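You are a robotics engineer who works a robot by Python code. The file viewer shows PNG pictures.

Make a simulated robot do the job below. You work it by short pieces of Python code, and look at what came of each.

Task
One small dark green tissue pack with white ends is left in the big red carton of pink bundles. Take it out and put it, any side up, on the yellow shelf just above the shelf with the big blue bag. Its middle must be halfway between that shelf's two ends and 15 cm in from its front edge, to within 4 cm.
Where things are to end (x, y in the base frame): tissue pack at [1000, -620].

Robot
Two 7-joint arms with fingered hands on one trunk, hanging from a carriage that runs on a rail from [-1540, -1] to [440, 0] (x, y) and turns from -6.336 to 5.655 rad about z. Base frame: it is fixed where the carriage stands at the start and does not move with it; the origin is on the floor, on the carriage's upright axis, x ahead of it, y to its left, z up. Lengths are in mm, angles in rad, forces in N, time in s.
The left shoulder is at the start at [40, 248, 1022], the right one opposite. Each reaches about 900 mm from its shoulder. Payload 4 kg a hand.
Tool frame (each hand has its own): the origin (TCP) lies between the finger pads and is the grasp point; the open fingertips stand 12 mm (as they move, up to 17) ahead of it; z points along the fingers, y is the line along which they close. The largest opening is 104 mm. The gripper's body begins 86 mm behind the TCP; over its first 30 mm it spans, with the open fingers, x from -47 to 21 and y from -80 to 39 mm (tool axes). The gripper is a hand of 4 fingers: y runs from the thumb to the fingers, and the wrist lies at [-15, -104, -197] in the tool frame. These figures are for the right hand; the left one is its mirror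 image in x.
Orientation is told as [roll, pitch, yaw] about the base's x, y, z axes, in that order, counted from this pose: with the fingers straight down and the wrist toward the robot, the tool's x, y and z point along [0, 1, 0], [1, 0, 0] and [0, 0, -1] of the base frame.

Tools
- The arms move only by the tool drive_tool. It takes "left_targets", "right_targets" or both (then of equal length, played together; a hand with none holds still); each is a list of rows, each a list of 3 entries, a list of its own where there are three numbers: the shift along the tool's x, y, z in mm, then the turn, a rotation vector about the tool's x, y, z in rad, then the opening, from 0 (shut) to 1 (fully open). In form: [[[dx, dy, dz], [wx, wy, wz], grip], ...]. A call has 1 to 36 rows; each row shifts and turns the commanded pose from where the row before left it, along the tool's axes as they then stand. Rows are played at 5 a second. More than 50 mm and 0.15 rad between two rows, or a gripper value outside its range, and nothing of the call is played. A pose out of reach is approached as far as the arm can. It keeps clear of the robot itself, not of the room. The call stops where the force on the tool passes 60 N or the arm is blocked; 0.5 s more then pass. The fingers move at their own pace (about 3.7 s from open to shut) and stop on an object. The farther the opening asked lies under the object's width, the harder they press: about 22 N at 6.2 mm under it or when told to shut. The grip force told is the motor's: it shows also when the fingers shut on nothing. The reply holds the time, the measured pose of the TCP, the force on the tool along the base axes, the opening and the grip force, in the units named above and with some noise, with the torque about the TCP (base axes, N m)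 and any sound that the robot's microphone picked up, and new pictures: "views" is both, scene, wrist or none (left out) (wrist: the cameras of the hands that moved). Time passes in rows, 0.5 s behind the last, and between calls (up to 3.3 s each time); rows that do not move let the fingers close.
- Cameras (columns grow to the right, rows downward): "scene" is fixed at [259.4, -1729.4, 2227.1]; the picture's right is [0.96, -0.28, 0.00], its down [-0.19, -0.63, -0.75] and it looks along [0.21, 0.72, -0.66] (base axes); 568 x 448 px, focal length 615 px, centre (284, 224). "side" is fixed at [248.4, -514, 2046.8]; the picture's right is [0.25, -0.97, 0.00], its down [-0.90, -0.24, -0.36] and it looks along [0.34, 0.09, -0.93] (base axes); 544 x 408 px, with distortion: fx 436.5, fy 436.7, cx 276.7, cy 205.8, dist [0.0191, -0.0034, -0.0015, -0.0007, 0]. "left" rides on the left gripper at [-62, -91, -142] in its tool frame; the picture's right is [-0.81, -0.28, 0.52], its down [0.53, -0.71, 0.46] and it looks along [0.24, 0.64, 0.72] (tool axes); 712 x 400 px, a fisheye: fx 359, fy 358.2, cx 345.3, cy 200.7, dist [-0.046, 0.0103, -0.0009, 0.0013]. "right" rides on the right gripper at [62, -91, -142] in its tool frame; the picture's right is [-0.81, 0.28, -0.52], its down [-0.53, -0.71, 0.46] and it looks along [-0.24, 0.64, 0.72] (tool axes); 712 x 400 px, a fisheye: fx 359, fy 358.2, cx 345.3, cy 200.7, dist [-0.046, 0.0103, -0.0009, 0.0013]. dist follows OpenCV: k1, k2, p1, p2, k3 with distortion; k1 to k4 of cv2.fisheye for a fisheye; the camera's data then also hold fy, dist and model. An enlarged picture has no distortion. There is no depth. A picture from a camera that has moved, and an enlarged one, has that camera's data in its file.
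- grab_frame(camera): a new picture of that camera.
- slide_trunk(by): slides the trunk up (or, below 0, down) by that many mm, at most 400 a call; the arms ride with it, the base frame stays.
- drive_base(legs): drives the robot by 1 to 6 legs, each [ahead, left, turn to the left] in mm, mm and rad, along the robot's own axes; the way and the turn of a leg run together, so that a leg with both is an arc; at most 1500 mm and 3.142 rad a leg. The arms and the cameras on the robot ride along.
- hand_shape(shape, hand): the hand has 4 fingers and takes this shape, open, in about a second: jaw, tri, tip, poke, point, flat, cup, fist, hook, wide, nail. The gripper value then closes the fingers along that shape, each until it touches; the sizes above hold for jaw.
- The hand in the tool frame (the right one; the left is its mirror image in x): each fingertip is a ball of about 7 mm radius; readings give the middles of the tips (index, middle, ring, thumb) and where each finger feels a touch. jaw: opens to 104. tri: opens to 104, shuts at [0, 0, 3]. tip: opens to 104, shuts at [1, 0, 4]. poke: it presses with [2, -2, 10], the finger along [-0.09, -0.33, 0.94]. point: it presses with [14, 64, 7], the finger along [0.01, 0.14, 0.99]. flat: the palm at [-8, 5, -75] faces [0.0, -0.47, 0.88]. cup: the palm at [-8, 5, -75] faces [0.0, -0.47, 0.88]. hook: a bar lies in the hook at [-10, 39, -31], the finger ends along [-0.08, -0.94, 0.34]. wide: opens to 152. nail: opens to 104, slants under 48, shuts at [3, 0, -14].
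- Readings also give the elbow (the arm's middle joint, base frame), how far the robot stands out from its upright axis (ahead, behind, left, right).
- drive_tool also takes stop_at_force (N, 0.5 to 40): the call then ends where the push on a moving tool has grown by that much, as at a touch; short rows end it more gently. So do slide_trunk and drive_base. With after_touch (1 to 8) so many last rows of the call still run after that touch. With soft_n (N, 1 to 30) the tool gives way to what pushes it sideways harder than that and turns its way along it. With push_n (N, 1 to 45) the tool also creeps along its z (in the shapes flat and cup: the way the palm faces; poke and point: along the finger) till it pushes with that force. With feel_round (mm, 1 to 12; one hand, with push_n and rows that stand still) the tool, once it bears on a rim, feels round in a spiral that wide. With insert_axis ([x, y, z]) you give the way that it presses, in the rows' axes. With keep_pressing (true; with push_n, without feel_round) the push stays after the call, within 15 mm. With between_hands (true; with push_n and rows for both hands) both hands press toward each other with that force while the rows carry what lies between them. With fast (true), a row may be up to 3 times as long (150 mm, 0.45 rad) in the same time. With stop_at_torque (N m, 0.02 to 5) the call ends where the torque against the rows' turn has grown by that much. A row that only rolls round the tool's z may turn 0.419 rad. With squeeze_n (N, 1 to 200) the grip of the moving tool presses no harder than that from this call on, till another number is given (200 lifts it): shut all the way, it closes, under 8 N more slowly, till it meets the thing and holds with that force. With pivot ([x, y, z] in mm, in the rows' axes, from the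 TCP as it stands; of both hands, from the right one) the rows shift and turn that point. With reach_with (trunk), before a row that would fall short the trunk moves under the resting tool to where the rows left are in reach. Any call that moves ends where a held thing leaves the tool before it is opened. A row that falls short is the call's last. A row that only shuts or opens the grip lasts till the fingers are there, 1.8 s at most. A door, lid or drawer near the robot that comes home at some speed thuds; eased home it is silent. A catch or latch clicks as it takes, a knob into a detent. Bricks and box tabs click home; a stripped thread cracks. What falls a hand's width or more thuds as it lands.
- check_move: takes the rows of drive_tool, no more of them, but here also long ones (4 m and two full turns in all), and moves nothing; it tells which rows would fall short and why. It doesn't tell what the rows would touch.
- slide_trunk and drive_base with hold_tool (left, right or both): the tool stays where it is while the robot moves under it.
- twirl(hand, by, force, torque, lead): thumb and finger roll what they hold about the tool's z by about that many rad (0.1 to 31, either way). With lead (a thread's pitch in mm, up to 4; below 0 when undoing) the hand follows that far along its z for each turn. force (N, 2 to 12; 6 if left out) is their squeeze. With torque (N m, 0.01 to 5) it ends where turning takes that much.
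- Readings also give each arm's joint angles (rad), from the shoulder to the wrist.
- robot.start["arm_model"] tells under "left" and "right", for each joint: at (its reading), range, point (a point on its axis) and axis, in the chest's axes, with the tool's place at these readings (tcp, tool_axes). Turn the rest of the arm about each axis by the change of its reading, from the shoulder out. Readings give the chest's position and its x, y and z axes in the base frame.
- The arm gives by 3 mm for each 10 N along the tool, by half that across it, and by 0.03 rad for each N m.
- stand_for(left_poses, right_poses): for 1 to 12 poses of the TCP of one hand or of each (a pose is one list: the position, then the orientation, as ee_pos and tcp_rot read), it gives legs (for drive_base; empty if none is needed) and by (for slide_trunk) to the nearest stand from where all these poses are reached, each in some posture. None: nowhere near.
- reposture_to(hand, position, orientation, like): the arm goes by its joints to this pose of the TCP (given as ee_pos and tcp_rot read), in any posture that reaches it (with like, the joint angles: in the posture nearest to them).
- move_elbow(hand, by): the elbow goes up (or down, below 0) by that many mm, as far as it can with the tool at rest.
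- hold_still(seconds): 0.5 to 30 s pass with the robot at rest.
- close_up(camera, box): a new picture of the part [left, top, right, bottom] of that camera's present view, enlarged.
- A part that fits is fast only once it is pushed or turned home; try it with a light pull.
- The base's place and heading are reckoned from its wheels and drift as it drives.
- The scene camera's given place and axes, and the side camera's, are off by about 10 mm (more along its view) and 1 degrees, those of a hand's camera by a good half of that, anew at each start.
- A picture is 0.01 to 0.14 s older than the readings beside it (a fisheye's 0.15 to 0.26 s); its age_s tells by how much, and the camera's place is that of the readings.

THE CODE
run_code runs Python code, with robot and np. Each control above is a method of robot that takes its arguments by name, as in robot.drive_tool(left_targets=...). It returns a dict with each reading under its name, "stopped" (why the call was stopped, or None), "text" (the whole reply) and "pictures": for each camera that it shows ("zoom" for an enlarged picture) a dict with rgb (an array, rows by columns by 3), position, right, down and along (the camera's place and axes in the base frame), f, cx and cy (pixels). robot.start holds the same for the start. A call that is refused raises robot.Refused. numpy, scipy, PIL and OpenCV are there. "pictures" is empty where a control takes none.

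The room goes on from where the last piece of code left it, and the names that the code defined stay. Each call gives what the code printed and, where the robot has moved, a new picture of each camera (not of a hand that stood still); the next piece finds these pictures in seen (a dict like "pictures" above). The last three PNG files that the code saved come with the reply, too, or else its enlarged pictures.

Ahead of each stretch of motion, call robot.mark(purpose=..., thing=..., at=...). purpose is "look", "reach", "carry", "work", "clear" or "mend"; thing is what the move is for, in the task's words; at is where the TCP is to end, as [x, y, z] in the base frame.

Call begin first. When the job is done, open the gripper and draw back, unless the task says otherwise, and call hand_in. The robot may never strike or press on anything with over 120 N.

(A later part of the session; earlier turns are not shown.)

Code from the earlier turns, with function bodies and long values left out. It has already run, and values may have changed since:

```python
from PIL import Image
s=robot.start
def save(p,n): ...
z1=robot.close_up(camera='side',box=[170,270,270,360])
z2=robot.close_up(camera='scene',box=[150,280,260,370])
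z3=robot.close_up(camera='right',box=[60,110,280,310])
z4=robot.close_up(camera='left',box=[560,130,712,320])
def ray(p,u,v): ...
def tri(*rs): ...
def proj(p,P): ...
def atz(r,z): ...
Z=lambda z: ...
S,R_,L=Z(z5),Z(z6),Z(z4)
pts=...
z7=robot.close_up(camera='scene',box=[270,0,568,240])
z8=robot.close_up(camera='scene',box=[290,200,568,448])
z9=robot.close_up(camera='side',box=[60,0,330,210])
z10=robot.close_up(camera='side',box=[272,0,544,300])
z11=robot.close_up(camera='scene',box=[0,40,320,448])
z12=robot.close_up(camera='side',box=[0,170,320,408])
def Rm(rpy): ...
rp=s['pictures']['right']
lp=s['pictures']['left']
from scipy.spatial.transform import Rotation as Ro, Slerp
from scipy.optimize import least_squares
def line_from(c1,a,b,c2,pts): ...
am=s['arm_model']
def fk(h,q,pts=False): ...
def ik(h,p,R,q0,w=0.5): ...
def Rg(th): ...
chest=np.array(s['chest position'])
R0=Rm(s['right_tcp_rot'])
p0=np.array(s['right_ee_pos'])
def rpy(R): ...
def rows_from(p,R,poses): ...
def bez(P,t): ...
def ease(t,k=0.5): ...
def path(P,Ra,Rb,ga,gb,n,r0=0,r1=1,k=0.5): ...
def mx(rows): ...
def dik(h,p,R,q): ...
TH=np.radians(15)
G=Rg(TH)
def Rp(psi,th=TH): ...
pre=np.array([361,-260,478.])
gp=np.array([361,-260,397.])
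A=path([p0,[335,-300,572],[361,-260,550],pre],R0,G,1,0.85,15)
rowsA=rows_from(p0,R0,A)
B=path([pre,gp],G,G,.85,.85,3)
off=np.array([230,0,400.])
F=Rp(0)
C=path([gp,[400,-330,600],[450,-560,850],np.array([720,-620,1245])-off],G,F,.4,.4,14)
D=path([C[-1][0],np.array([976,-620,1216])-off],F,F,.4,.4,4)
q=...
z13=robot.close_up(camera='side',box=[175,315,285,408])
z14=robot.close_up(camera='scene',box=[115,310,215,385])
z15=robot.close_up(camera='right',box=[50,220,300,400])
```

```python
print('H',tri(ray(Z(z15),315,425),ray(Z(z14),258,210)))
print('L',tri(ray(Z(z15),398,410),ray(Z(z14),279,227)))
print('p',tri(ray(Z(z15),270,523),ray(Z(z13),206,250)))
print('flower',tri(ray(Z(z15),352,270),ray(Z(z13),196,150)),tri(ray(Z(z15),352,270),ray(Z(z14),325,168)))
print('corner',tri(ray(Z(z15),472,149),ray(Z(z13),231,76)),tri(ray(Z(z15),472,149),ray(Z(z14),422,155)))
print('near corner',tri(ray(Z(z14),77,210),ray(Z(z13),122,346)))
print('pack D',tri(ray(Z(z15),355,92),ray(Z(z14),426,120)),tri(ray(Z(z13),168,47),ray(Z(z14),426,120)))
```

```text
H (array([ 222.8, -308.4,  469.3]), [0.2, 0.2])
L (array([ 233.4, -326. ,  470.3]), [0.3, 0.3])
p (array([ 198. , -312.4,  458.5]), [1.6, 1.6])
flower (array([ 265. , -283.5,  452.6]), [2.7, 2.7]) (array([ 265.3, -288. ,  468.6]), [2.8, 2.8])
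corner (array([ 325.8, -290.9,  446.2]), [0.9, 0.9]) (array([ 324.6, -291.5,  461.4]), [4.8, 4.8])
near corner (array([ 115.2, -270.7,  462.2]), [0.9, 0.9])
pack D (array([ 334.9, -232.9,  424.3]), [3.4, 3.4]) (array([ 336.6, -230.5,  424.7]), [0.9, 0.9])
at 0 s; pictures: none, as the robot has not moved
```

```python
pre=np.array([363,-260,478.])
A=path([p0,[335,-300,572],[363,-260,550],pre],R0,G,1,0.85,16)
rowsA=rows_from(p0,R0,A);print(mx(rowsA))
robot.mark(purpose='reach',thing='small dark green tissue pack',at=[363,-260,397])
r=robot.drive_tool(right_targets=rowsA)
print(r['text'])
```

```text
(np.float64(14.5), np.float64(0.124))
time_s: 3.6
left_ee_pos: [386.5, -44.9, 593.0]
left_tcp_rot: [0.0, 0.0, 0.0]
left_contact_force: [0.6, -0.4, 0.6]
left_torque: [0.01, -0.01, -0.01]
left_opening: 103.6
left_finger_force: 0.1
left_shape: jaw
left_fingertips: [[-6.1, 57.6, 2.7], [11.3, 58.6, 3.8], [28.1, 60.0, 0.4], [0.3, -58.8, 2.5]]
left_joint angles: [0.209, 0.159, -1.037, 1.932, -0.295, -1.571, 1.018]
left_elbow: [122.4, 275.7, 708.1]
right_ee_pos: [364.4, -259.7, 477.8]
right_tcp_rot: [-0.261, 0.001, 1.574]
right_contact_force: [1.0, 0.0, 0.4]
right_torque: [0.01, -0.03, 0.0]
right_opening: 88.5
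right_finger_force: 0.0
right_shape: jaw
right_fingertips: [[6.1, 50.6, 3.5], [-11.1, 52.0, 3.5], [-27.0, 52.1, -0.1], [0.2, -52.4, 3.7]]
right_joint angles: [0.304, 1.164, -1.108, 1.805, 1.642, -0.487, -1.508]
right_elbow: [99.2, -534.8, 879.5]
right joints allow a turn about the tool's z of: [0.349, -3.491]
trunk travel left (down, up): [-144.0, 619.0]
robot x, y, heading: [-1.0, 2.3, 0.0]
stands out: [462.0, 94.0, 346.0, 611.0]
chest position: [0.8, 0.0, 1020.7]
chest axes: [[1.0, 0.0, 0.0001], [0.0, 1.0, 0.0002], [-0.0001, -0.0002, 1.0]]
at 4 s; pictures: scene, right, side
```

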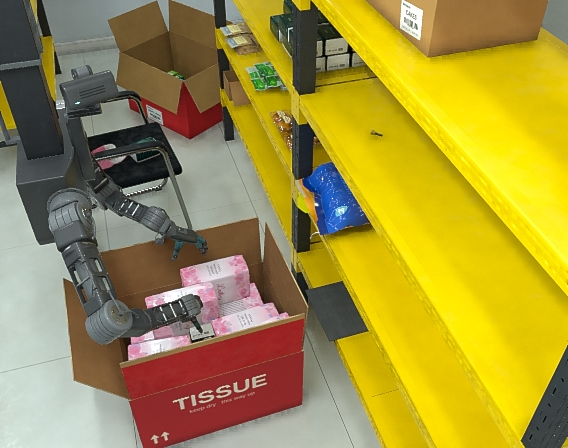

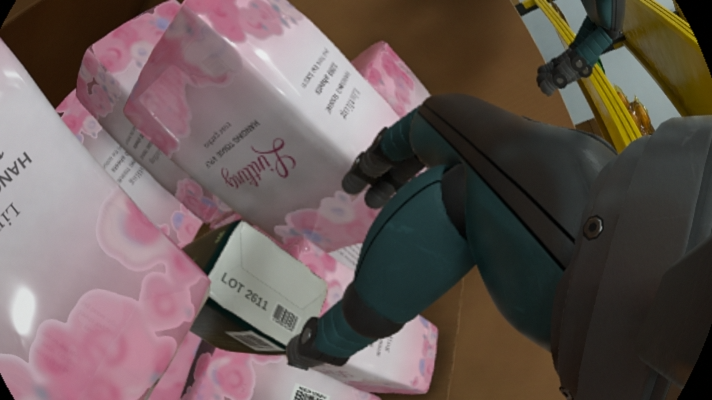

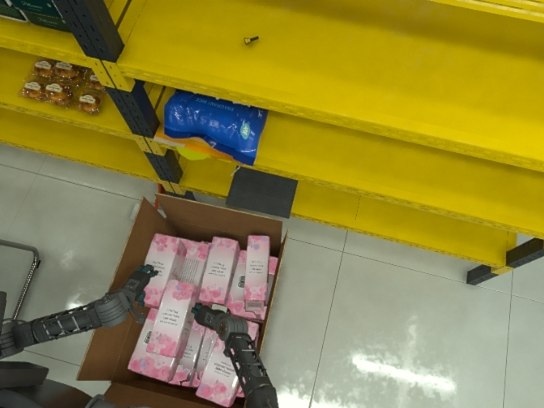

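```python
from PIL import ImageDraw
def mark_img(p,pts,name):
    im=Image.fromarray(p['rgb']);d=ImageDraw.Draw(im)
    for P in pts:
        u,v=proj(p,P);d.ellipse([u-3,v-3,u+3,v+3],outline=(255,0,0))
    im.save(name)
cs=[[404,-234,429],[404,-287,429],[326,-287,431],[327,-236,430]]
def tips(r,h='right'): return [np.array(r[h+'_ee_pos'])+Rm(r[h+'_tcp_rot'])@np.array(t) for t in r[h+'_fingertips']]
y1=robot.close_up(camera='right',box=[170,170,400,400]); mark_img(Z(y1),cs+tips(r),'a.png')
y2=robot.close_up(camera='scene',box=[150,280,260,370]); mark_img(Z(y2),cs+tips(r),'b.png')
y3=robot.close_up(camera='side',box=[170,280,290,380]); mark_img(Z(y3),cs+tips(r),'c.png')
```

```text
at 4 s; pictures: a.png, b.png, c.png
```

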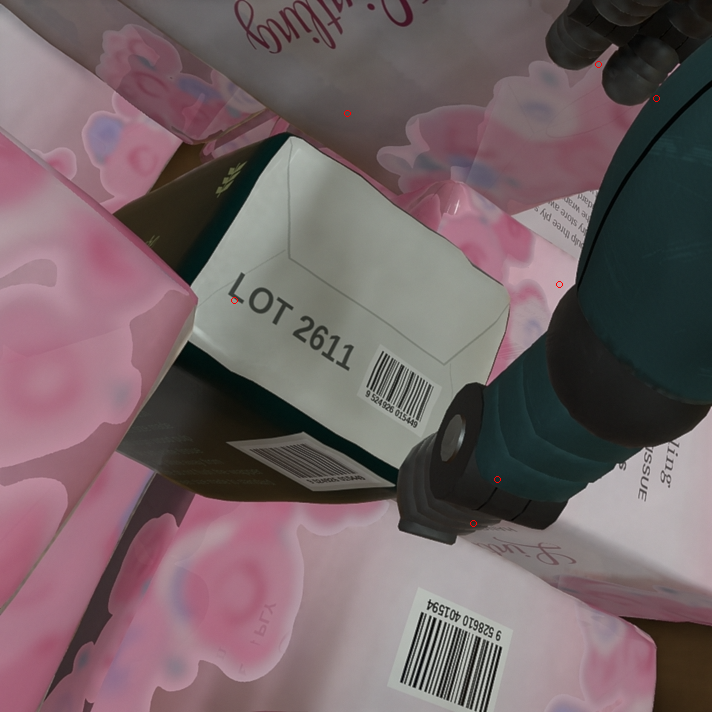

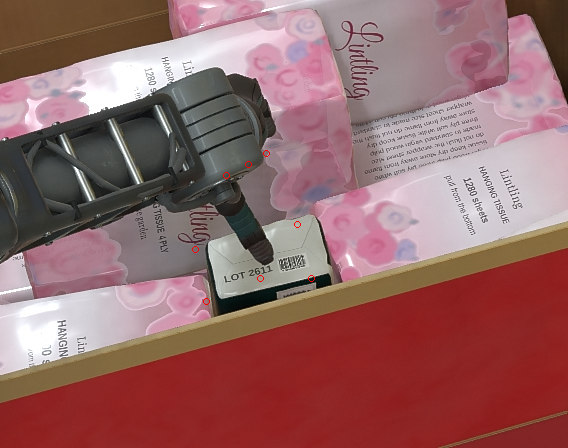

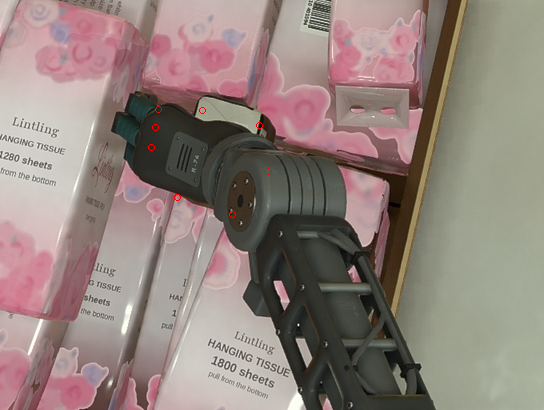

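```python
def adj(p,x):
    M=np.c_[p['right'],p['down'],p['along']];M2=M@Ro.from_rotvec(x[3:]).as_matrix()
    q=dict(p);q['position']=p['position']+M@x[:3];q['right'],q['down'],q['along']=M2.T;return q
obs=[]
for k,(a,b,c) in pts.items():
    obs+= [('side',S,k,a,3),('right',R_,k,b,5),('left',L,k,c,4)]
for k,a in {'D':(293,138),'A':(510,290),'F':(289,258),'E':(446,365),'N':(196,295)}.items(): obs.append(('right',Z(y1),k,a,4))
obs+=[('right',Z(z15),'N',(472,149),4),('side',Z(z13),'N',(231,76),4),('scene',Z(z14),'N',(422,155),4),('scene',Z(z14),'D',(426,120),3)]
for k,a in {'D':(209,241),'A':(316,217),'B':(329,272),'C':(220,298)}.items(): obs.append(('scene',Z(y2),k,a,3))
obs+=[('scene',Z(z7),'bolt',(204,247),1.5),('side',Z(z9),'bolt',(373,80),1.5),('scene',Z(z7),'post',(97,173),2),('side',Z(z9),'post',(134,90),2),('scene',Z(z7),'postf',(66,177),3),('side',Z(z9),'postf',(118,122),3),('scene',Z(z7),'logo',(145,393),2),('side',Z(z9),'logo',(369,255),2),
 ('scene',Z(z11),'flap',(335,302),2),('side',Z(z12),'flap',(490,103),2),('right',rp,'flap',(468,26),2)]
known={}
T=tips(r);known.update(i1=T[0],m1=T[1],t1=T[3],t0=tips(s)[3],r0=tips(s)[2],li=tips(s,'left')[0],lm=tips(s,'left')[1])
obs+=[('right',Z(y1),'i1',(575,42),7),('right',Z(y1),'m1',(630,78),7),('right',Z(y1),'t1',(435,497),12),('scene',Z(y2),'t1',(263,257),5),('scene',Z(z2),'t0',(112,291),4),('scene',Z(z2),'r0',(295,277),4),('left',lp,'li',(328,181),3),('left',lp,'lm',(306,197),3),('right',seen['right'],'li',(547,87),4)]
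cams=['right','left','side','scene']
def BA():
    names=sorted({o[2] for o in obs}-set(known))
    P0=[tri(*[ray(o[1],*o[3]) for o in obs if o[2]==n])[0] for n in names]
    def f(x):
        res=[];C={c:x[6*i:6*i+6] for i,c in enumerate(cams)};P=dict(zip(names,x[24:].reshape(-1,3)));P.update(known)
        for c in cams:
            k=0.55 if c in('left','right') else 1
            res+=list(C[c][:3]/(np.array([7,7,12])*k))+list(C[c][3:]/(0.012*k))
        for c,p,n,uv,sg in obs: res+=list((proj(adj(p,C[c]),P[n])-uv)/sg)
        return np.array(res)
    o=least_squares(f,np.r_[np.zeros(24),np.ravel(P0)],x_scale='jac',loss='soft_l1')
    return {c:o.x[6*i:6*i+6] for i,c in enumerate(cams)},dict(zip(names,o.x[24:].reshape(-1,3))),o
CC,PP,o=BA()
for c in CC:print(c,CC[c].round(3))
for n in PP:print(n,PP[n].round(1))
print(o.cost,np.abs(o.fun).max())
```

```text
right [ 6.048e+00  3.581e+00 -2.693e+00 -9.000e-03 -0.000e+00 -5.000e-03]
left [-1.800e-01  1.355e+00  9.101e+00  0.000e+00 -1.000e-03 -8.000e-03]
side [ 5.430e-01 -2.300e-01 -3.573e+00 -2.000e-03  3.000e-03 -8.000e-03]
scene [-2.157e+00  1.338e+00  1.180e+00 -7.000e-03 -0.000e+00 -1.000e-03]
A [ 413.5 -236.1  409.7]
B [ 414.3 -291.7  409.1]
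C [ 332.  -292.3  410.5]
D [ 332.7 -238.4  409.4]
E [ 399.7 -265.8  412. ]
F [ 347.1 -266.6  412. ]
N [ 321.5 -298.5  447.4]
bolt [ 984.9 -244.9 1158. ]
flap [ 707.6 -442.6  600.1]
logo [ 899.2 -245.4  857.2]
post [ 895.9   53.8 1148. ]
postf [ 837.4   50.2 1153.8]
11.911854052546136 1.5708698204302476
at 4 s; pictures: none, as the robot has not moved
```

```python
gp=np.array([367,-265,378.])
B=path([pre,[367,-265,450],gp],G,G,.85,.85,6)
r=robot.drive_tool(right_targets=rows_from(pre,G,B),stop_at_force=10)
def brief(r,h='right'):
    print('stopped',r['stopped'])
    for l in r['text'].split('\n'):
        if not l.startswith('left'):print(l)
brief(r)
y1=robot.close_up(camera='right',box=[220,110,480,400]); save(Z(y1),'a.png')
y2=robot.close_up(camera='scene',box=[150,280,260,370]); save(Z(y2),'b.png')
```

```text
stopped None
time_s: 8.2
right_ee_pos: [366.5, -265.6, 377.6]
right_tcp_rot: [-0.26, 0.0, 1.574]
right_contact_force: [0.6, -0.3, 0.4]
right_torque: [-0.01, 0.01, 0.03]
right_opening: 88.5
right_finger_force: 0.1
right_shape: jaw
right_fingertips: [[6.1, 50.6, 3.5], [-11.1, 52.0, 3.5], [-27.0, 52.1, -0.1], [0.2, -52.4, 3.7]]
right_joint angles: [0.218, 0.922, -1.051, 1.442, 1.803, -0.503, -1.862]
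right_elbow: [102.4, -491.2, 813.4]
right joints allow a turn about the tool's z of: [4.538, -3.491]
trunk travel left (down, up): [-144.0, 619.0]
robot x, y, heading: [-1.0, 2.3, 0.0]
stands out: [462.0, 94.0, 346.0, 567.0]
chest position: [0.7, -0.3, 1020.7]
chest axes: [[1.0, 0.0, 0.0], [0.0, 1.0, 0.0], [0.0, 0.0, 1.0]]
at 9 s; pictures: scene, right, side, a.png, b.png
```

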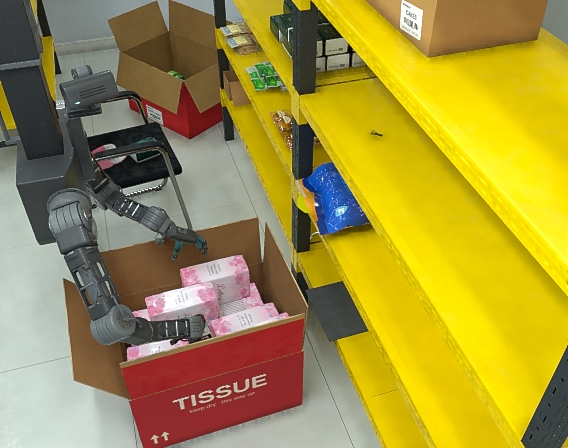

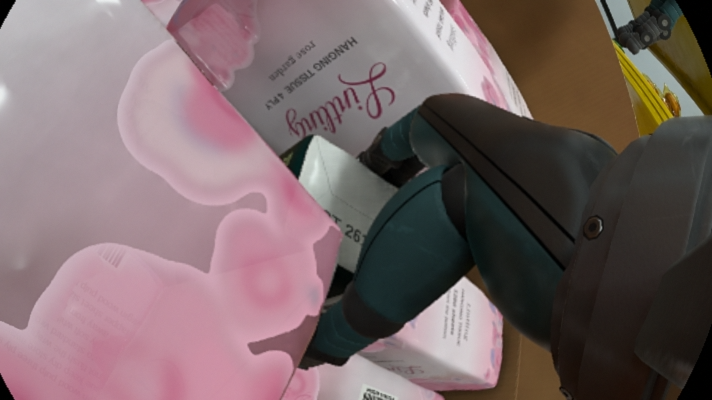

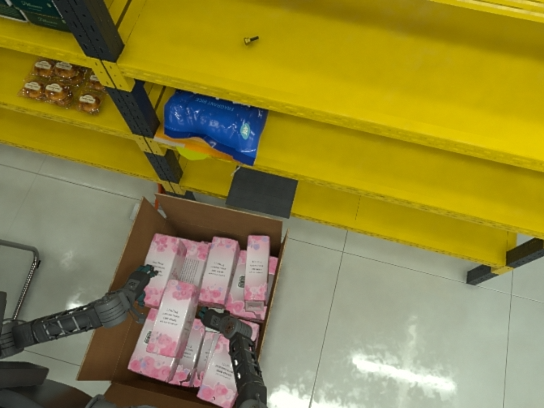

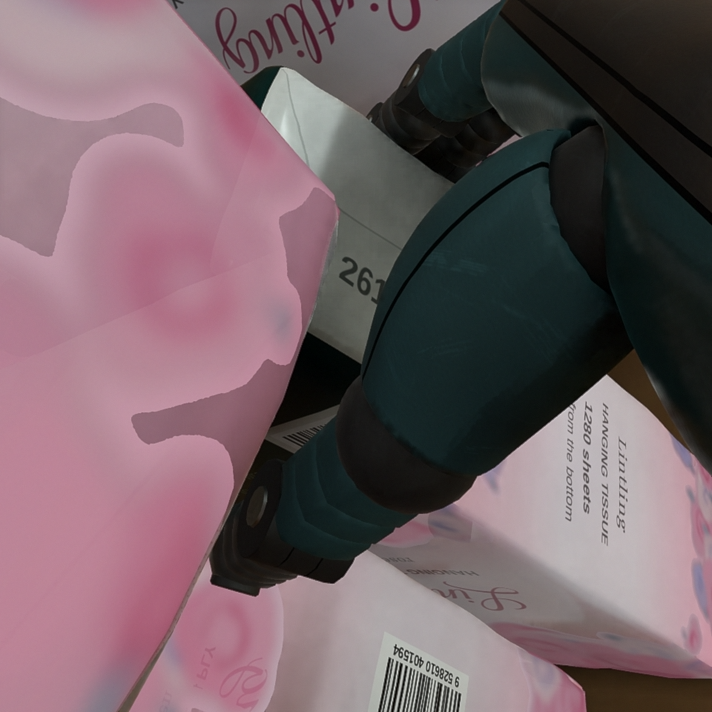

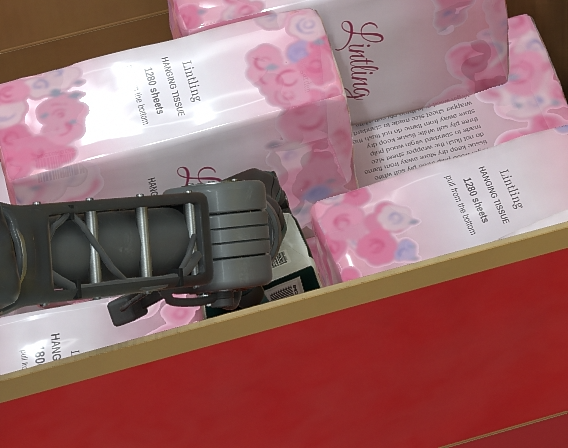

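```python
cs=[PP[k] for k in 'ABCDEFN']
mark_img(adj(Z(y1),CC['right']),cs+tips(r),'a.png')
y2=robot.close_up(camera='scene',box=[175,305,235,355]);mark_img(adj(Z(y2),CC['scene']),cs,'b.png')
y3=robot.close_up(camera='side',box=[185,290,255,345]); mark_img(adj(Z(y3),CC['side']),cs+tips(r),'c.png')
```

```text
at 10 s; pictures: a.png, b.png, c.png
```

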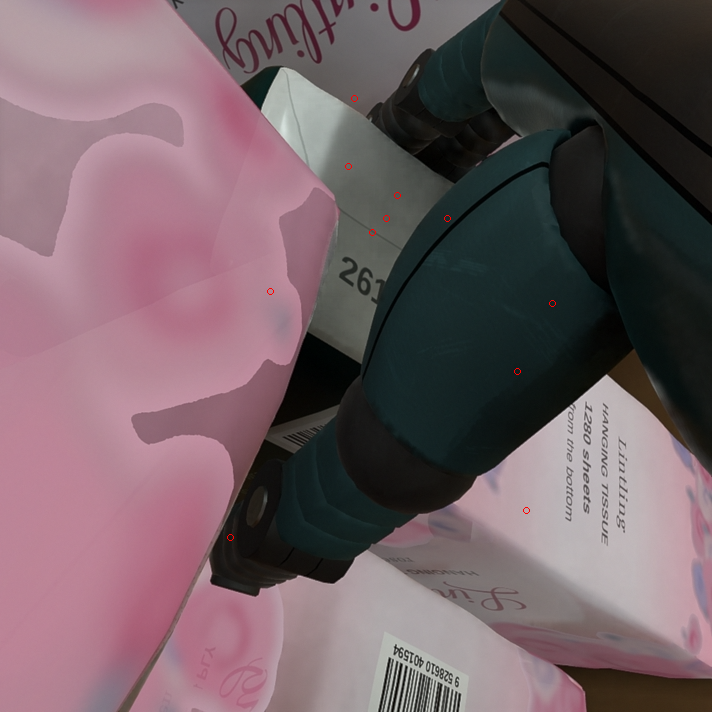

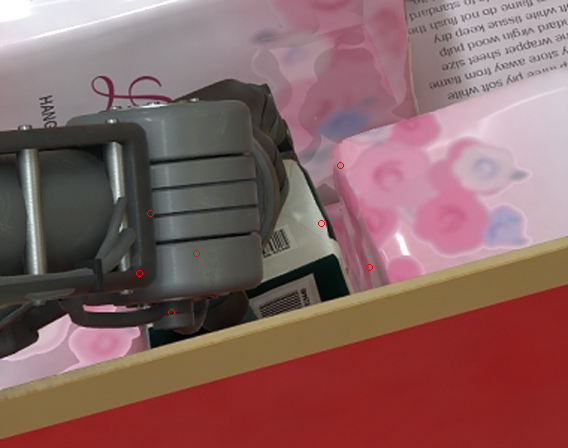

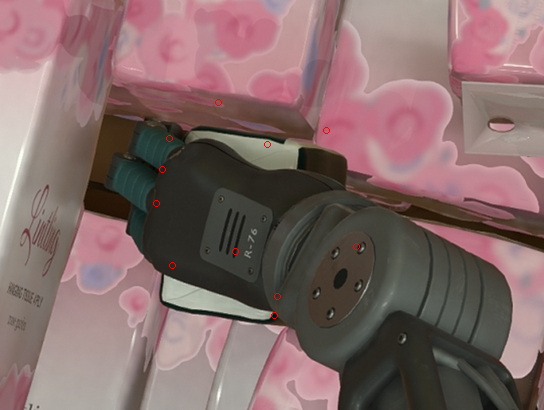

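```python
a1,a2,a3=adj(Z(y1),CC['right']),adj(Z(y2),CC['scene']),adj(Z(y3),CC['side'])
print('A',tri(ray(a2,293,160),ray(a3,188,131)))
print('B',tri(ray(a2,330,252),ray(a3,300,146)))
print('D',tri(ray(a1,285,68),ray(a3,163,304)))
y4=robot.close_up(camera='left',box=[560,110,712,320]); mark_img(adj(Z(y4),CC['left']),cs+tips(r),'a.png')
print(r['text'])
```

```text
A (array([ 395.8, -225.3,  407.1]), [0.6, 0.6])
B (array([ 401.7, -281.9,  413. ]), [1.6, 1.6])
D (array([ 316.4, -239.1,  402.1]), [1.8, 1.8])
time_s: 8.2
left_ee_pos: [386.4, -45.3, 593.0]
left_tcp_rot: [0.0, 0.0, 0.0]
left_contact_force: [0.1, 0.4, 0.4]
left_torque: [0.0, -0.03, -0.02]
left_opening: 103.6
left_finger_force: 0.1
left_shape: jaw
left_fingertips: [[-6.1, 57.6, 2.7], [11.3, 58.6, 3.8], [28.1, 60.0, 0.4], [0.3, -58.8, 2.5]]
left_joint angles: [0.209, 0.159, -1.037, 1.932, -0.295, -1.571, 1.018]
left_elbow: [122.4, 275.7, 708.1]
right_ee_pos: [366.5, -265.6, 377.6]
right_tcp_rot: [-0.26, 0.0, 1.574]
right_contact_force: [0.6, -0.3, 0.4]
right_torque: [-0.01, 0.01, 0.03]
right_opening: 88.5
right_finger_force: 0.1
right_shape: jaw
right_fingertips: [[6.1, 50.6, 3.5], [-11.1, 52.0, 3.5], [-27.0, 52.1, -0.1], [0.2, -52.4, 3.7]]
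right_joint angles: [0.218, 0.922, -1.051, 1.442, 1.803, -0.503, -1.862]
right_elbow: [102.4, -491.2, 813.4]
right joints allow a turn about the tool's z of: [4.538, -3.491]
trunk travel left (down, up): [-144.0, 619.0]
robot x, y, heading: [-1.0, 2.3, 0.0]
stands out: [462.0, 94.0, 346.0, 567.0]
chest position: [0.7, -0.3, 1020.7]
chest axes: [[1.0, 0.0, 0.0], [0.0, 1.0, 0.0], [0.0, 0.0, 1.0]]
at 10 s; pictures: a.png
```

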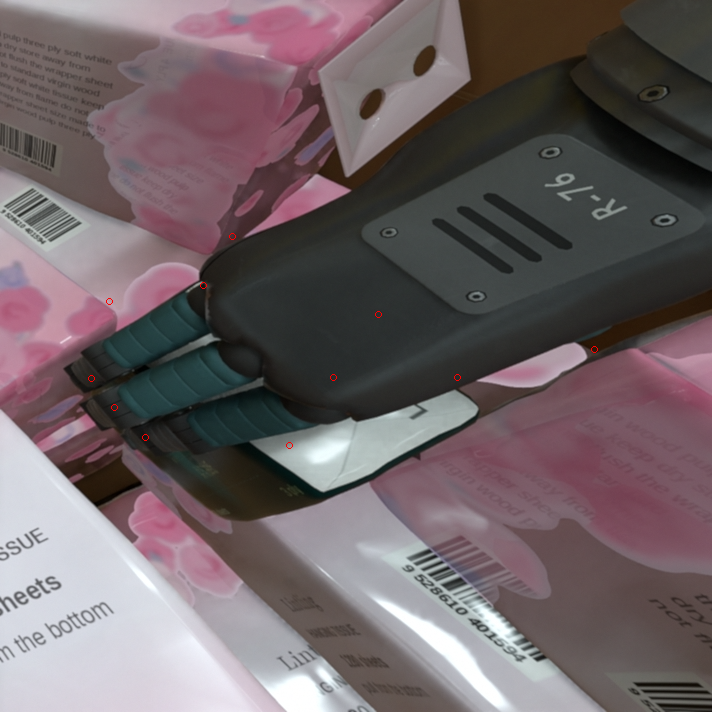

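```python
a4=adj(Z(y4),CC['left'])
print('N',tri(ray(a1,335,205),ray(a4,635,348)),PP['N'])
print('N old via left',tri(ray(adj(Z(z15),CC['right']),472,149),ray(adj(L,CC['left']),590,315)))
print('D',tri(ray(a1,285,68),ray(a3,163,304),ray(a4,322,491)))
print('C',tri(ray(a3,272,320),ray(a4,478,405)))
print('Dbot new',ray(a4,235,520)[1],'old',tri(ray(adj(R_,CC['right']),158,566),ray(adj(L,CC['left']),218,483)),atz(ray(a4,235,520),297))
y5=robot.close_up(camera='side',box=[175,315,285,408]); 
y6=robot.close_up(camera='scene',box=[115,310,215,385]);
y7=robot.close_up(camera='left',box=[560,130,712,320]);
Image.fromarray(np.hstack([Z(z13)['rgb'],Z(y5)['rgb']])).save('a.png')
Image.fromarray(np.hstack([Z(z14)['rgb'],Z(y6)['rgb']])).save('b.png')
Image.fromarray(np.hstack([Z(z4)['rgb'],Z(y7)['rgb']])).save('c.png')
```

```text
N (array([ 316.1, -303.1,  447.3]), [2.3, 2.3]) [ 321.54224682 -298.53560346  447.37281399]
N old via left (array([ 322.3, -299.4,  445.9]), [0.6, 0.6])
D (array([ 316.6, -237.8,  400.3]), [2.1, 1.8, 0.8])
C (array([ 321.9, -292.3,  403.4]), [0.7, 0.7])
Dbot new [ 0.04975895 -0.29939147 -0.95283199] old (array([ 329.2, -238.5,  291.6]), [0.5, 0.5]) [ 323.4 -240.3  297. ]
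at 10 s; pictures: a.png, b.png, c.png
```

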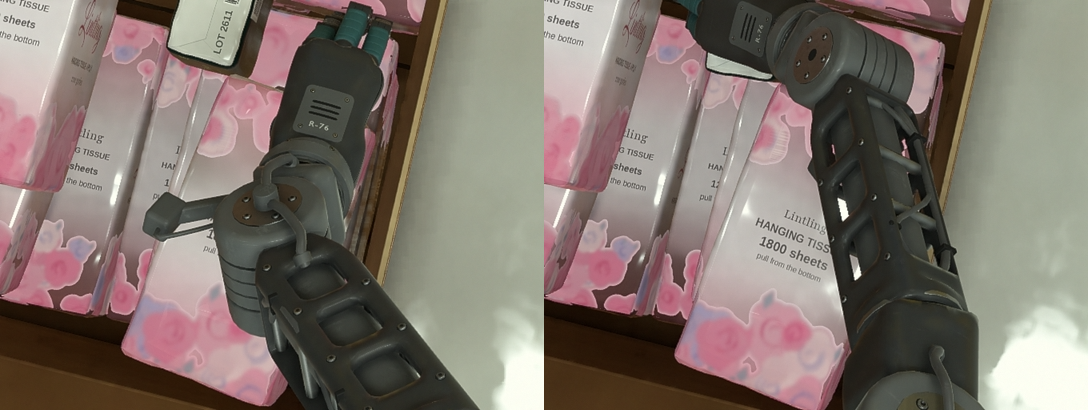

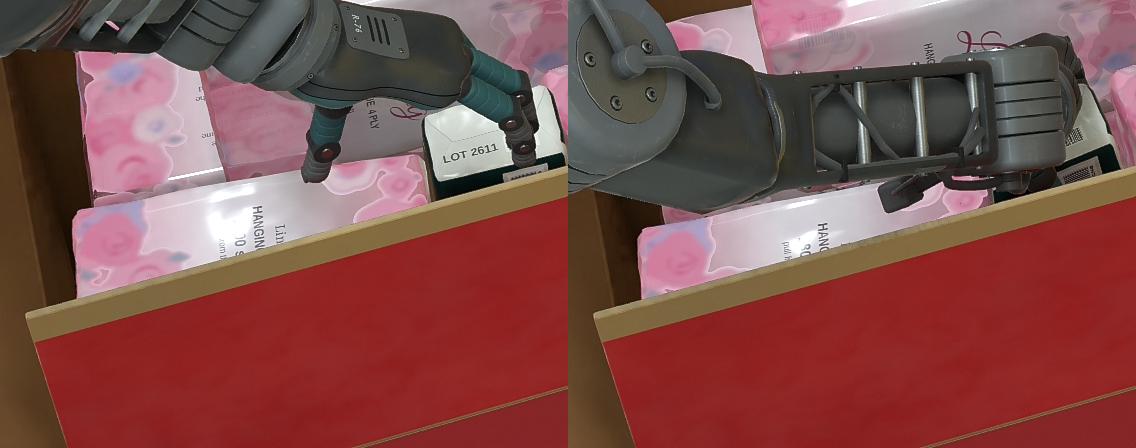

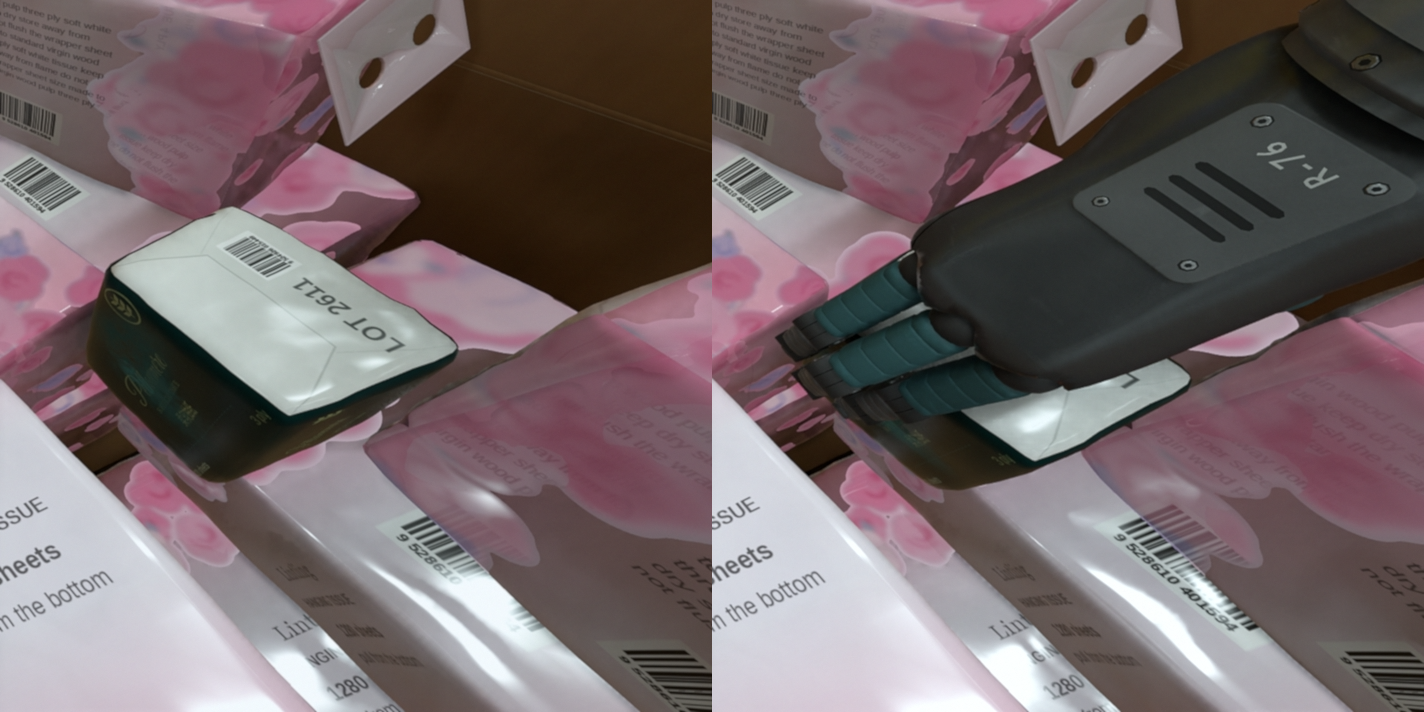

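```python
gp2=gp+np.array([-2,2,0.])
r=robot.drive_tool(right_targets=rows_from(gp,G,[(gp+np.array([-1,1,0.]),G,0.7),(gp2,G,0.55),(gp2,G,0.0),(gp2,G,0.0)]),squeeze_n=16)
brief(r)
y1=robot.close_up(camera='right',box=[220,110,480,400]); save(Z(y1),'a.png')
y4=robot.close_up(camera='left',box=[560,110,712,320]); save(Z(y4),'b.png')
y3=robot.close_up(camera='side',box=[185,290,255,345]); save(Z(y3),'c.png')
```

```text
stopped None
time_s: 11.6
right_ee_pos: [364.7, -263.8, 377.4]
right_tcp_rot: [-0.258, 0.0, 1.574]
right_contact_force: [-0.4, 0.4, 0.3]
right_mean force: [-0.24, 0.24, 0.02]
right_torque: [-0.04, 0.03, 0.02]
right_opening: 37.2
right_finger_force: 16.0
right_shape: jaw
right_fingertips: [[6.2, 23.5, 2.6], [-10.8, 24.8, 2.3], [-28.4, 25.8, 1.3], [1.5, -21.5, 1.9]]
right_joint angles: [0.218, 0.922, -1.056, 1.447, 1.794, -0.497, -1.852]
right_elbow: [103.2, -487.8, 812.6]
right joints allow a turn about the tool's z of: [4.712, -3.491]
trunk travel left (down, up): [-144.0, 619.0]
robot x, y, heading: [-1.0, 2.3, 0.0]
stands out: [462.0, 94.0, 346.0, 567.0]
chest position: [0.6, -0.3, 1020.7]
chest axes: [[1.0, 0.0, -0.0001], [0.0, 1.0, 0.0], [0.0001, 0.0, 1.0]]
at 12 s; pictures: scene, right, side, a.png, b.png, c.png
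```

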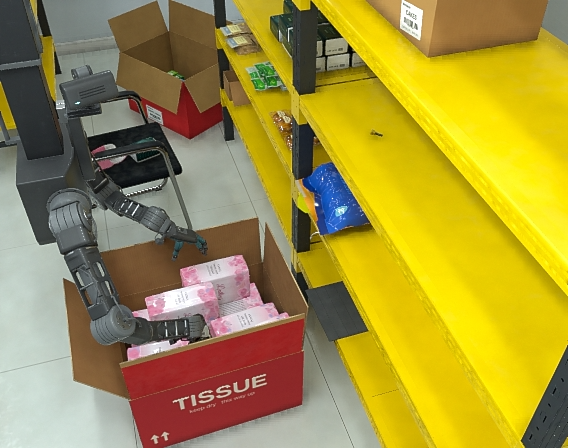

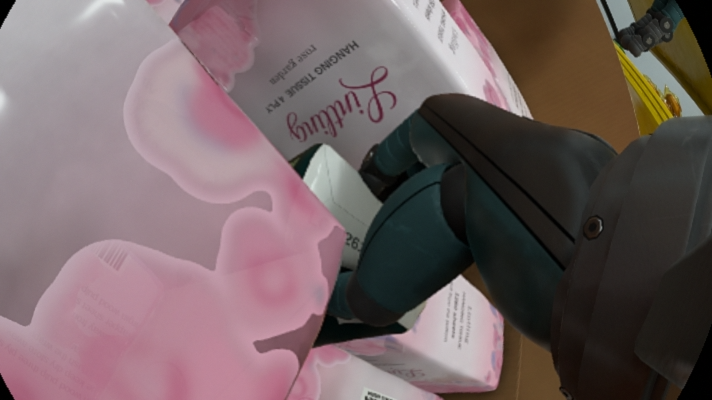

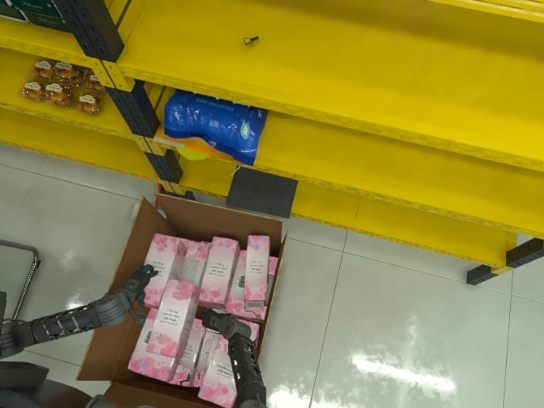

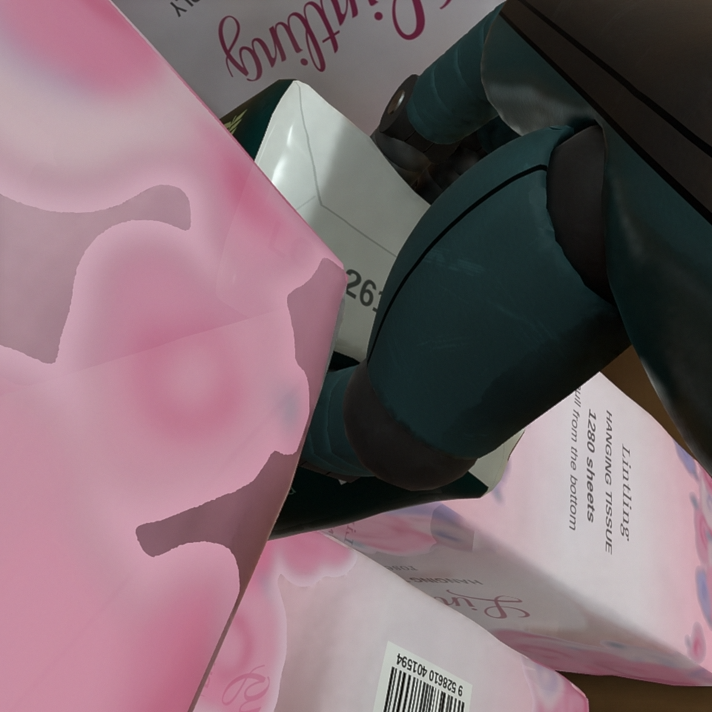

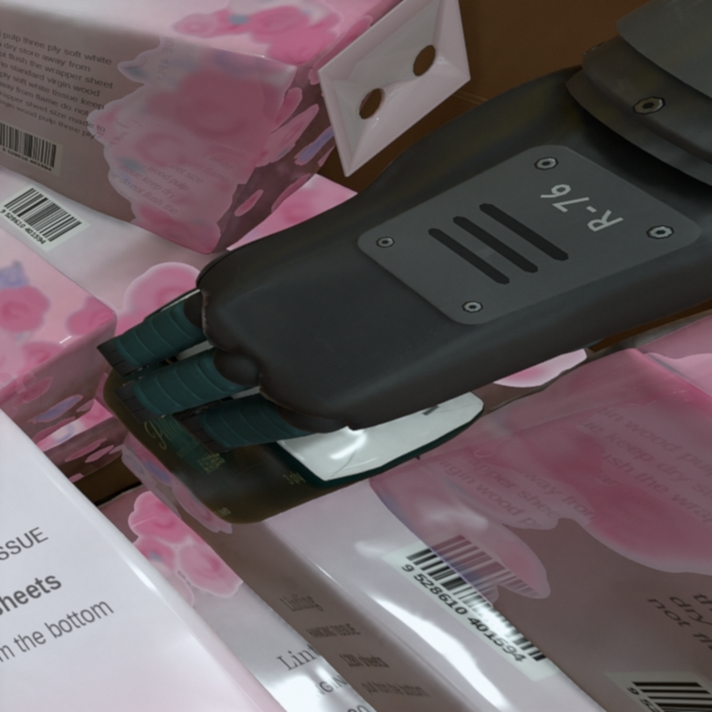

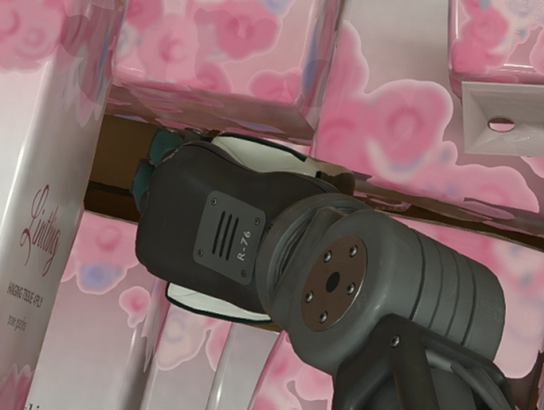

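```python
SC=lambda z:adj(Z(z),CC['scene']);SD=lambda z:adj(Z(z),CC['side'])
print('shelf edge scene',[atz(ray(SC(z8),*p),1152) for p in [(207,0),(300,152),(400,318),(480,440)]])
print('shelf edge side',[atz(ray(SD(z10),*p),1152) for p in [(0,99),(160,137),(350,180),(544,223)]])
for z in (1490,1510,1530): print(z,[atz(ray(SD(z10),*p),z) for p in [(378,0),(544,33)]])
th2=np.radians(11)
Gp=Rg(th2)
packT=[Gp.T@np.array([x,y,z]) for x in(-43,41) for y in(-29,29) for z in (30,-92)]
handT=[np.array(v,float) for v in [(62,-91,-142),(-47,60,-40),(24,60,-40),(-15,-104,-197)]]
off=np.array([260,0,400.])
for psi in (0,0.3):
    F=Rp(psi,th2+0.03)
    endc=np.array([480,-640,840.])
    C=path([gp2,[385,-250,520],[385,-250,760],[420,-420,840],endc],G,F,0,0,28,r0=0.18,r1=1,k=0.4)
    D=path([endc,np.array([972,-630,1195])-off],F,F,0,0,4)
    q=np.array(r['right_joint angles']);print('psi',psi,mx(rows_from(gp2,G,C)))
    for i,(p,R,g) in enumerate(C+D):
        q=dik('right',p-chest,R,q)
        W=np.array([p+R@t for t in packT+handT])
        dfl=min(np.hypot(w[1]+450,max(w[2]-603,0)) for w in W)
        if i%2==1:print(p.round(0),q.round(2),(fk('right',q,True)[2]+chest)[[3,5]].round(0).tolist(),'low',W[:,2].min().round(),'flap',round(dfl),'ymax',W[:,1].max().round())
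    print(robot.check_move(right_targets=rows_from(gp2,G,C+D))['text'])
```

```text
shelf edge scene [array([ 847.4, -543.4, 1152. ]), array([ 845.3, -868.6, 1152. ]), array([  841.9, -1133.9,  1152. ]), array([  846.3, -1290.3,  1152. ])]
shelf edge side [array([ 836.7,  -50.7, 1152. ]), array([ 834.7, -351. , 1152. ]), array([ 836.6, -688.3, 1152. ]), array([  840.1, -1014.4,  1152. ])]
1490 [array([ 872.8, -617.4, 1490. ]), array([ 874.2, -815.6, 1490. ])]
1510 [array([ 850.5, -613.8, 1510. ]), array([ 851.8, -804.9, 1510. ])]
1530 [array([ 828.1, -610.1, 1530. ]), array([ 829.5, -794.2, 1530. ])]
psi 0 (np.float64(28.6), np.float64(0.164))
[ 369. -261.  407.] [ 0.25  0.99 -1.08  1.56  1.74 -0.49 -1.73] [[103.0, -506.0, 830.0], [332.0, -365.0, 601.0]] low 312.0 flap 85 ymax -201.0
[ 373. -259.  445.] [ 0.28  1.08 -1.09  1.69  1.67 -0.49 -1.6 ] [[104.0, -521.0, 853.0], [336.0, -363.0, 639.0]] low 350.0 flap 94 ymax -199.0
[ 376. -259.  491.] [ 0.37  1.16 -1.11  1.83  1.52 -0.58 -1.41] [[109.0, -535.0, 880.0], [346.0, -354.0, 691.0]] low 394.0 flap 103 ymax -194.0
[ 381. -264.  542.] [ 0.49  1.2  -1.12  1.97  1.35 -0.81 -1.28] [[120.0, -541.0, 900.0], [362.0, -329.0, 755.0]] low 445.0 flap 131 ymax -188.0
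[ 386. -274.  597.] [ 0.62  1.2  -1.11  2.09  1.26 -1.1  -1.27] [[134.0, -542.0, 913.0], [375.0, -302.0, 819.0]] low 500.0 flap 102 ymax -191.0
[ 391. -291.  651.] [ 0.75  1.18 -1.11  2.16  1.22 -1.41 -1.34] [[152.0, -538.0, 921.0], [382.0, -274.0, 874.0]] low 554.0 flap 69 ymax -206.0
[ 398. -318.  701.] [ 0.87  1.16 -1.13  2.22  1.16 -1.68 -1.49] [[167.0, -535.0, 930.0], [380.0, -254.0, 915.0]] low 607.0 flap 63 ymax -238.0
[ 407. -353.  745.] [ 0.96  1.18 -1.18  2.28  1.05 -1.87 -1.7 ] [[170.0, -538.0, 944.0], [370.0, -247.0, 938.0]] low 656.0 flap 86 ymax -247.0
[ 418. -396.  780.] [ 1.01  1.26 -1.24  2.34  0.86 -1.95 -1.98] [[153.0, -549.0, 963.0], [353.0, -259.0, 945.0]] low 699.0 flap 97 ymax -259.0
[ 430. -445.  806.] [ 1.03  1.41 -1.3   2.39  0.62 -1.89 -2.3 ] [[114.0, -564.0, 987.0], [332.0, -292.0, 937.0]] low 734.0 flap 136 ymax -292.0
[ 443. -497.  824.] [ 1.01  1.6  -1.36  2.4   0.36 -1.68 -2.56] [[63.0, -574.0, 1014.0], [313.0, -343.0, 921.0]] low 761.0 flap 174 ymax -343.0
[ 456. -549.  834.] [ 0.96  1.75 -1.41  2.33  0.12 -1.39 -2.7 ] [[20.0, -573.0, 1042.0], [298.0, -406.0, 902.0]] low 780.0 flap 209 ymax -407.0
[ 469. -598.  839.] [ 0.91  1.84 -1.44  2.2  -0.12 -1.11 -2.73] [[-3.0, -569.0, 1059.0], [288.0, -474.0, 883.0]] low 791.0 flap 229 ymax -474.0
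[ 480. -640.  840.] [ 0.89  1.87 -1.48  2.04 -0.35 -0.89 -2.67] [[-8.0, -568.0, 1064.0], [284.0, -536.0, 869.0]] low 796.0 flap 252 ymax -536.0
[ 596. -635.  818.] [ 0.93  1.51 -1.37  1.72 -0.24 -0.87 -2.86] [[83.0, -571.0, 996.0], [400.0, -531.0, 846.0]] low 774.0 flap 231 ymax -531.0
[ 712. -630.  795.] [ 1.01  1.14 -1.33  1.25 -0.23 -0.75 -2.99] [[183.0, -530.0, 940.0], [516.0, -526.0, 824.0]] low 751.0 flap 212 ymax -526.0
every row is in reach
right fingertips at the last pose, as now bent (base frame): [[719.0, -648.0, 800.0], [714.0, -649.0, 784.0], [708.0, -651.0, 767.0], [716.0, -609.0, 797.0]]
psi 0.3 (np.float64(28.6), np.float64(0.153))
[ 369. -261.  407.] [ 0.25  0.99 -1.08  1.56  1.74 -0.49 -1.73] [[103.0, -506.0, 830.0], [332.0, -365.0, 601.0]] low 312.0 flap 85 ymax -201.0
[ 373. -259.  445.] [ 0.28  1.08 -1.09  1.69  1.67 -0.49 -1.6 ] [[104.0, -521.0, 853.0], [336.0, -363.0, 639.0]] low 350.0 flap 94 ymax -199.0
[ 376. -259.  491.] [ 0.28  1.17 -1.05  1.8   1.75 -0.49 -1.54] [[97.0, -537.0, 880.0], [336.0, -373.0, 679.0]] low 395.0 flap 98 ymax -200.0
[ 381. -264.  542.] [ 0.19  1.29 -0.93  1.9   2.05 -0.43 -1.63] [[80.0, -553.0, 912.0], [327.0, -396.0, 714.0]] low 446.0 flap 103 ymax -206.0
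[ 386. -274.  597.] [-0.02  1.42 -0.72  1.98  2.56 -0.37 -1.89] [[63.0, -566.0, 951.0], [312.0, -424.0, 746.0]] low 499.0 flap 121 ymax -202.0
[ 391. -291.  651.] [-0.38  1.63 -0.43  2.04  3.52 -0.42 -2.51] [[69.0, -573.0, 1016.0], [293.0, -452.0, 772.0]] low 551.0 flap 115 ymax -203.0
[ 398. -318.  701.] [-0.23  1.81 -0.67  2.08  4.09 -0.65 -2.75] [[78.0, -568.0, 1073.0], [271.0, -477.0, 792.0]] low 603.0 flap 117 ymax -219.0
[ 407. -353.  745.] [-0.14  1.92 -0.83  2.1   4.35 -0.85 -2.69] [[73.0, -561.0, 1106.0], [250.0, -499.0, 807.0]] low 651.0 flap 129 ymax -252.0
[ 418. -396.  780.] [-0.07  1.98 -0.93  2.11  4.56 -0.99 -2.56] [[67.0, -556.0, 1127.0], [234.0, -517.0, 818.0]] low 694.0 flap 135 ymax -295.0
[ 430. -445.  806.] [-0.02  2.02 -1.    2.1   4.75 -1.05 -2.4 ] [[60.0, -552.0, 1139.0], [225.0, -532.0, 828.0]] low 730.0 flap 140 ymax -342.0
[ 443. -497.  824.] [ 0.03  2.05 -1.04  2.08  4.94 -1.05 -2.23] [[53.0, -549.0, 1147.0], [225.0, -547.0, 838.0]] low 757.0 flap 155 ymax -401.0
[ 456. -549.  834.] [ 0.06  2.06 -1.04  2.04  5.12 -0.98 -2.1 ] [[48.0, -548.0, 1149.0], [233.0, -563.0, 849.0]] low 777.0 flap 178 ymax -465.0
[ 469. -598.  839.] [ 0.09  2.05 -1.02  1.98  5.28 -0.89 -2.  ] [[46.0, -549.0, 1148.0], [247.0, -580.0, 860.0]] low 789.0 flap 207 ymax -529.0
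[ 480. -640.  840.] [ 0.1   2.03 -0.98  1.91  5.42 -0.78 -1.94] [[46.0, -550.0, 1144.0], [262.0, -598.0, 869.0]] low 796.0 flap 236 ymax -585.0
[ 596. -635.  818.] [-0.02  1.59 -0.48  1.61  5.65 -0.49 -2.51] [[68.0, -573.0, 1013.0], [378.0, -593.0, 846.0]] low 774.0 flap 215 ymax -580.0
[ 712. -630.  795.] [ 0.54  1.05 -0.55  1.16  6.05 -0.25 -3.43] [[153.0, -522.0, 883.0], [494.0, -588.0, 824.0]] low 751.0 flap 194 ymax -575.0
every row is in reach
right fingertips at the last pose, as now bent (base frame): [[724.0, -646.0, 800.0], [720.0, -648.0, 784.0], [715.0, -652.0, 767.0], [710.0, -609.0, 797.0]]
at 12 s; pictures: scene, side
```

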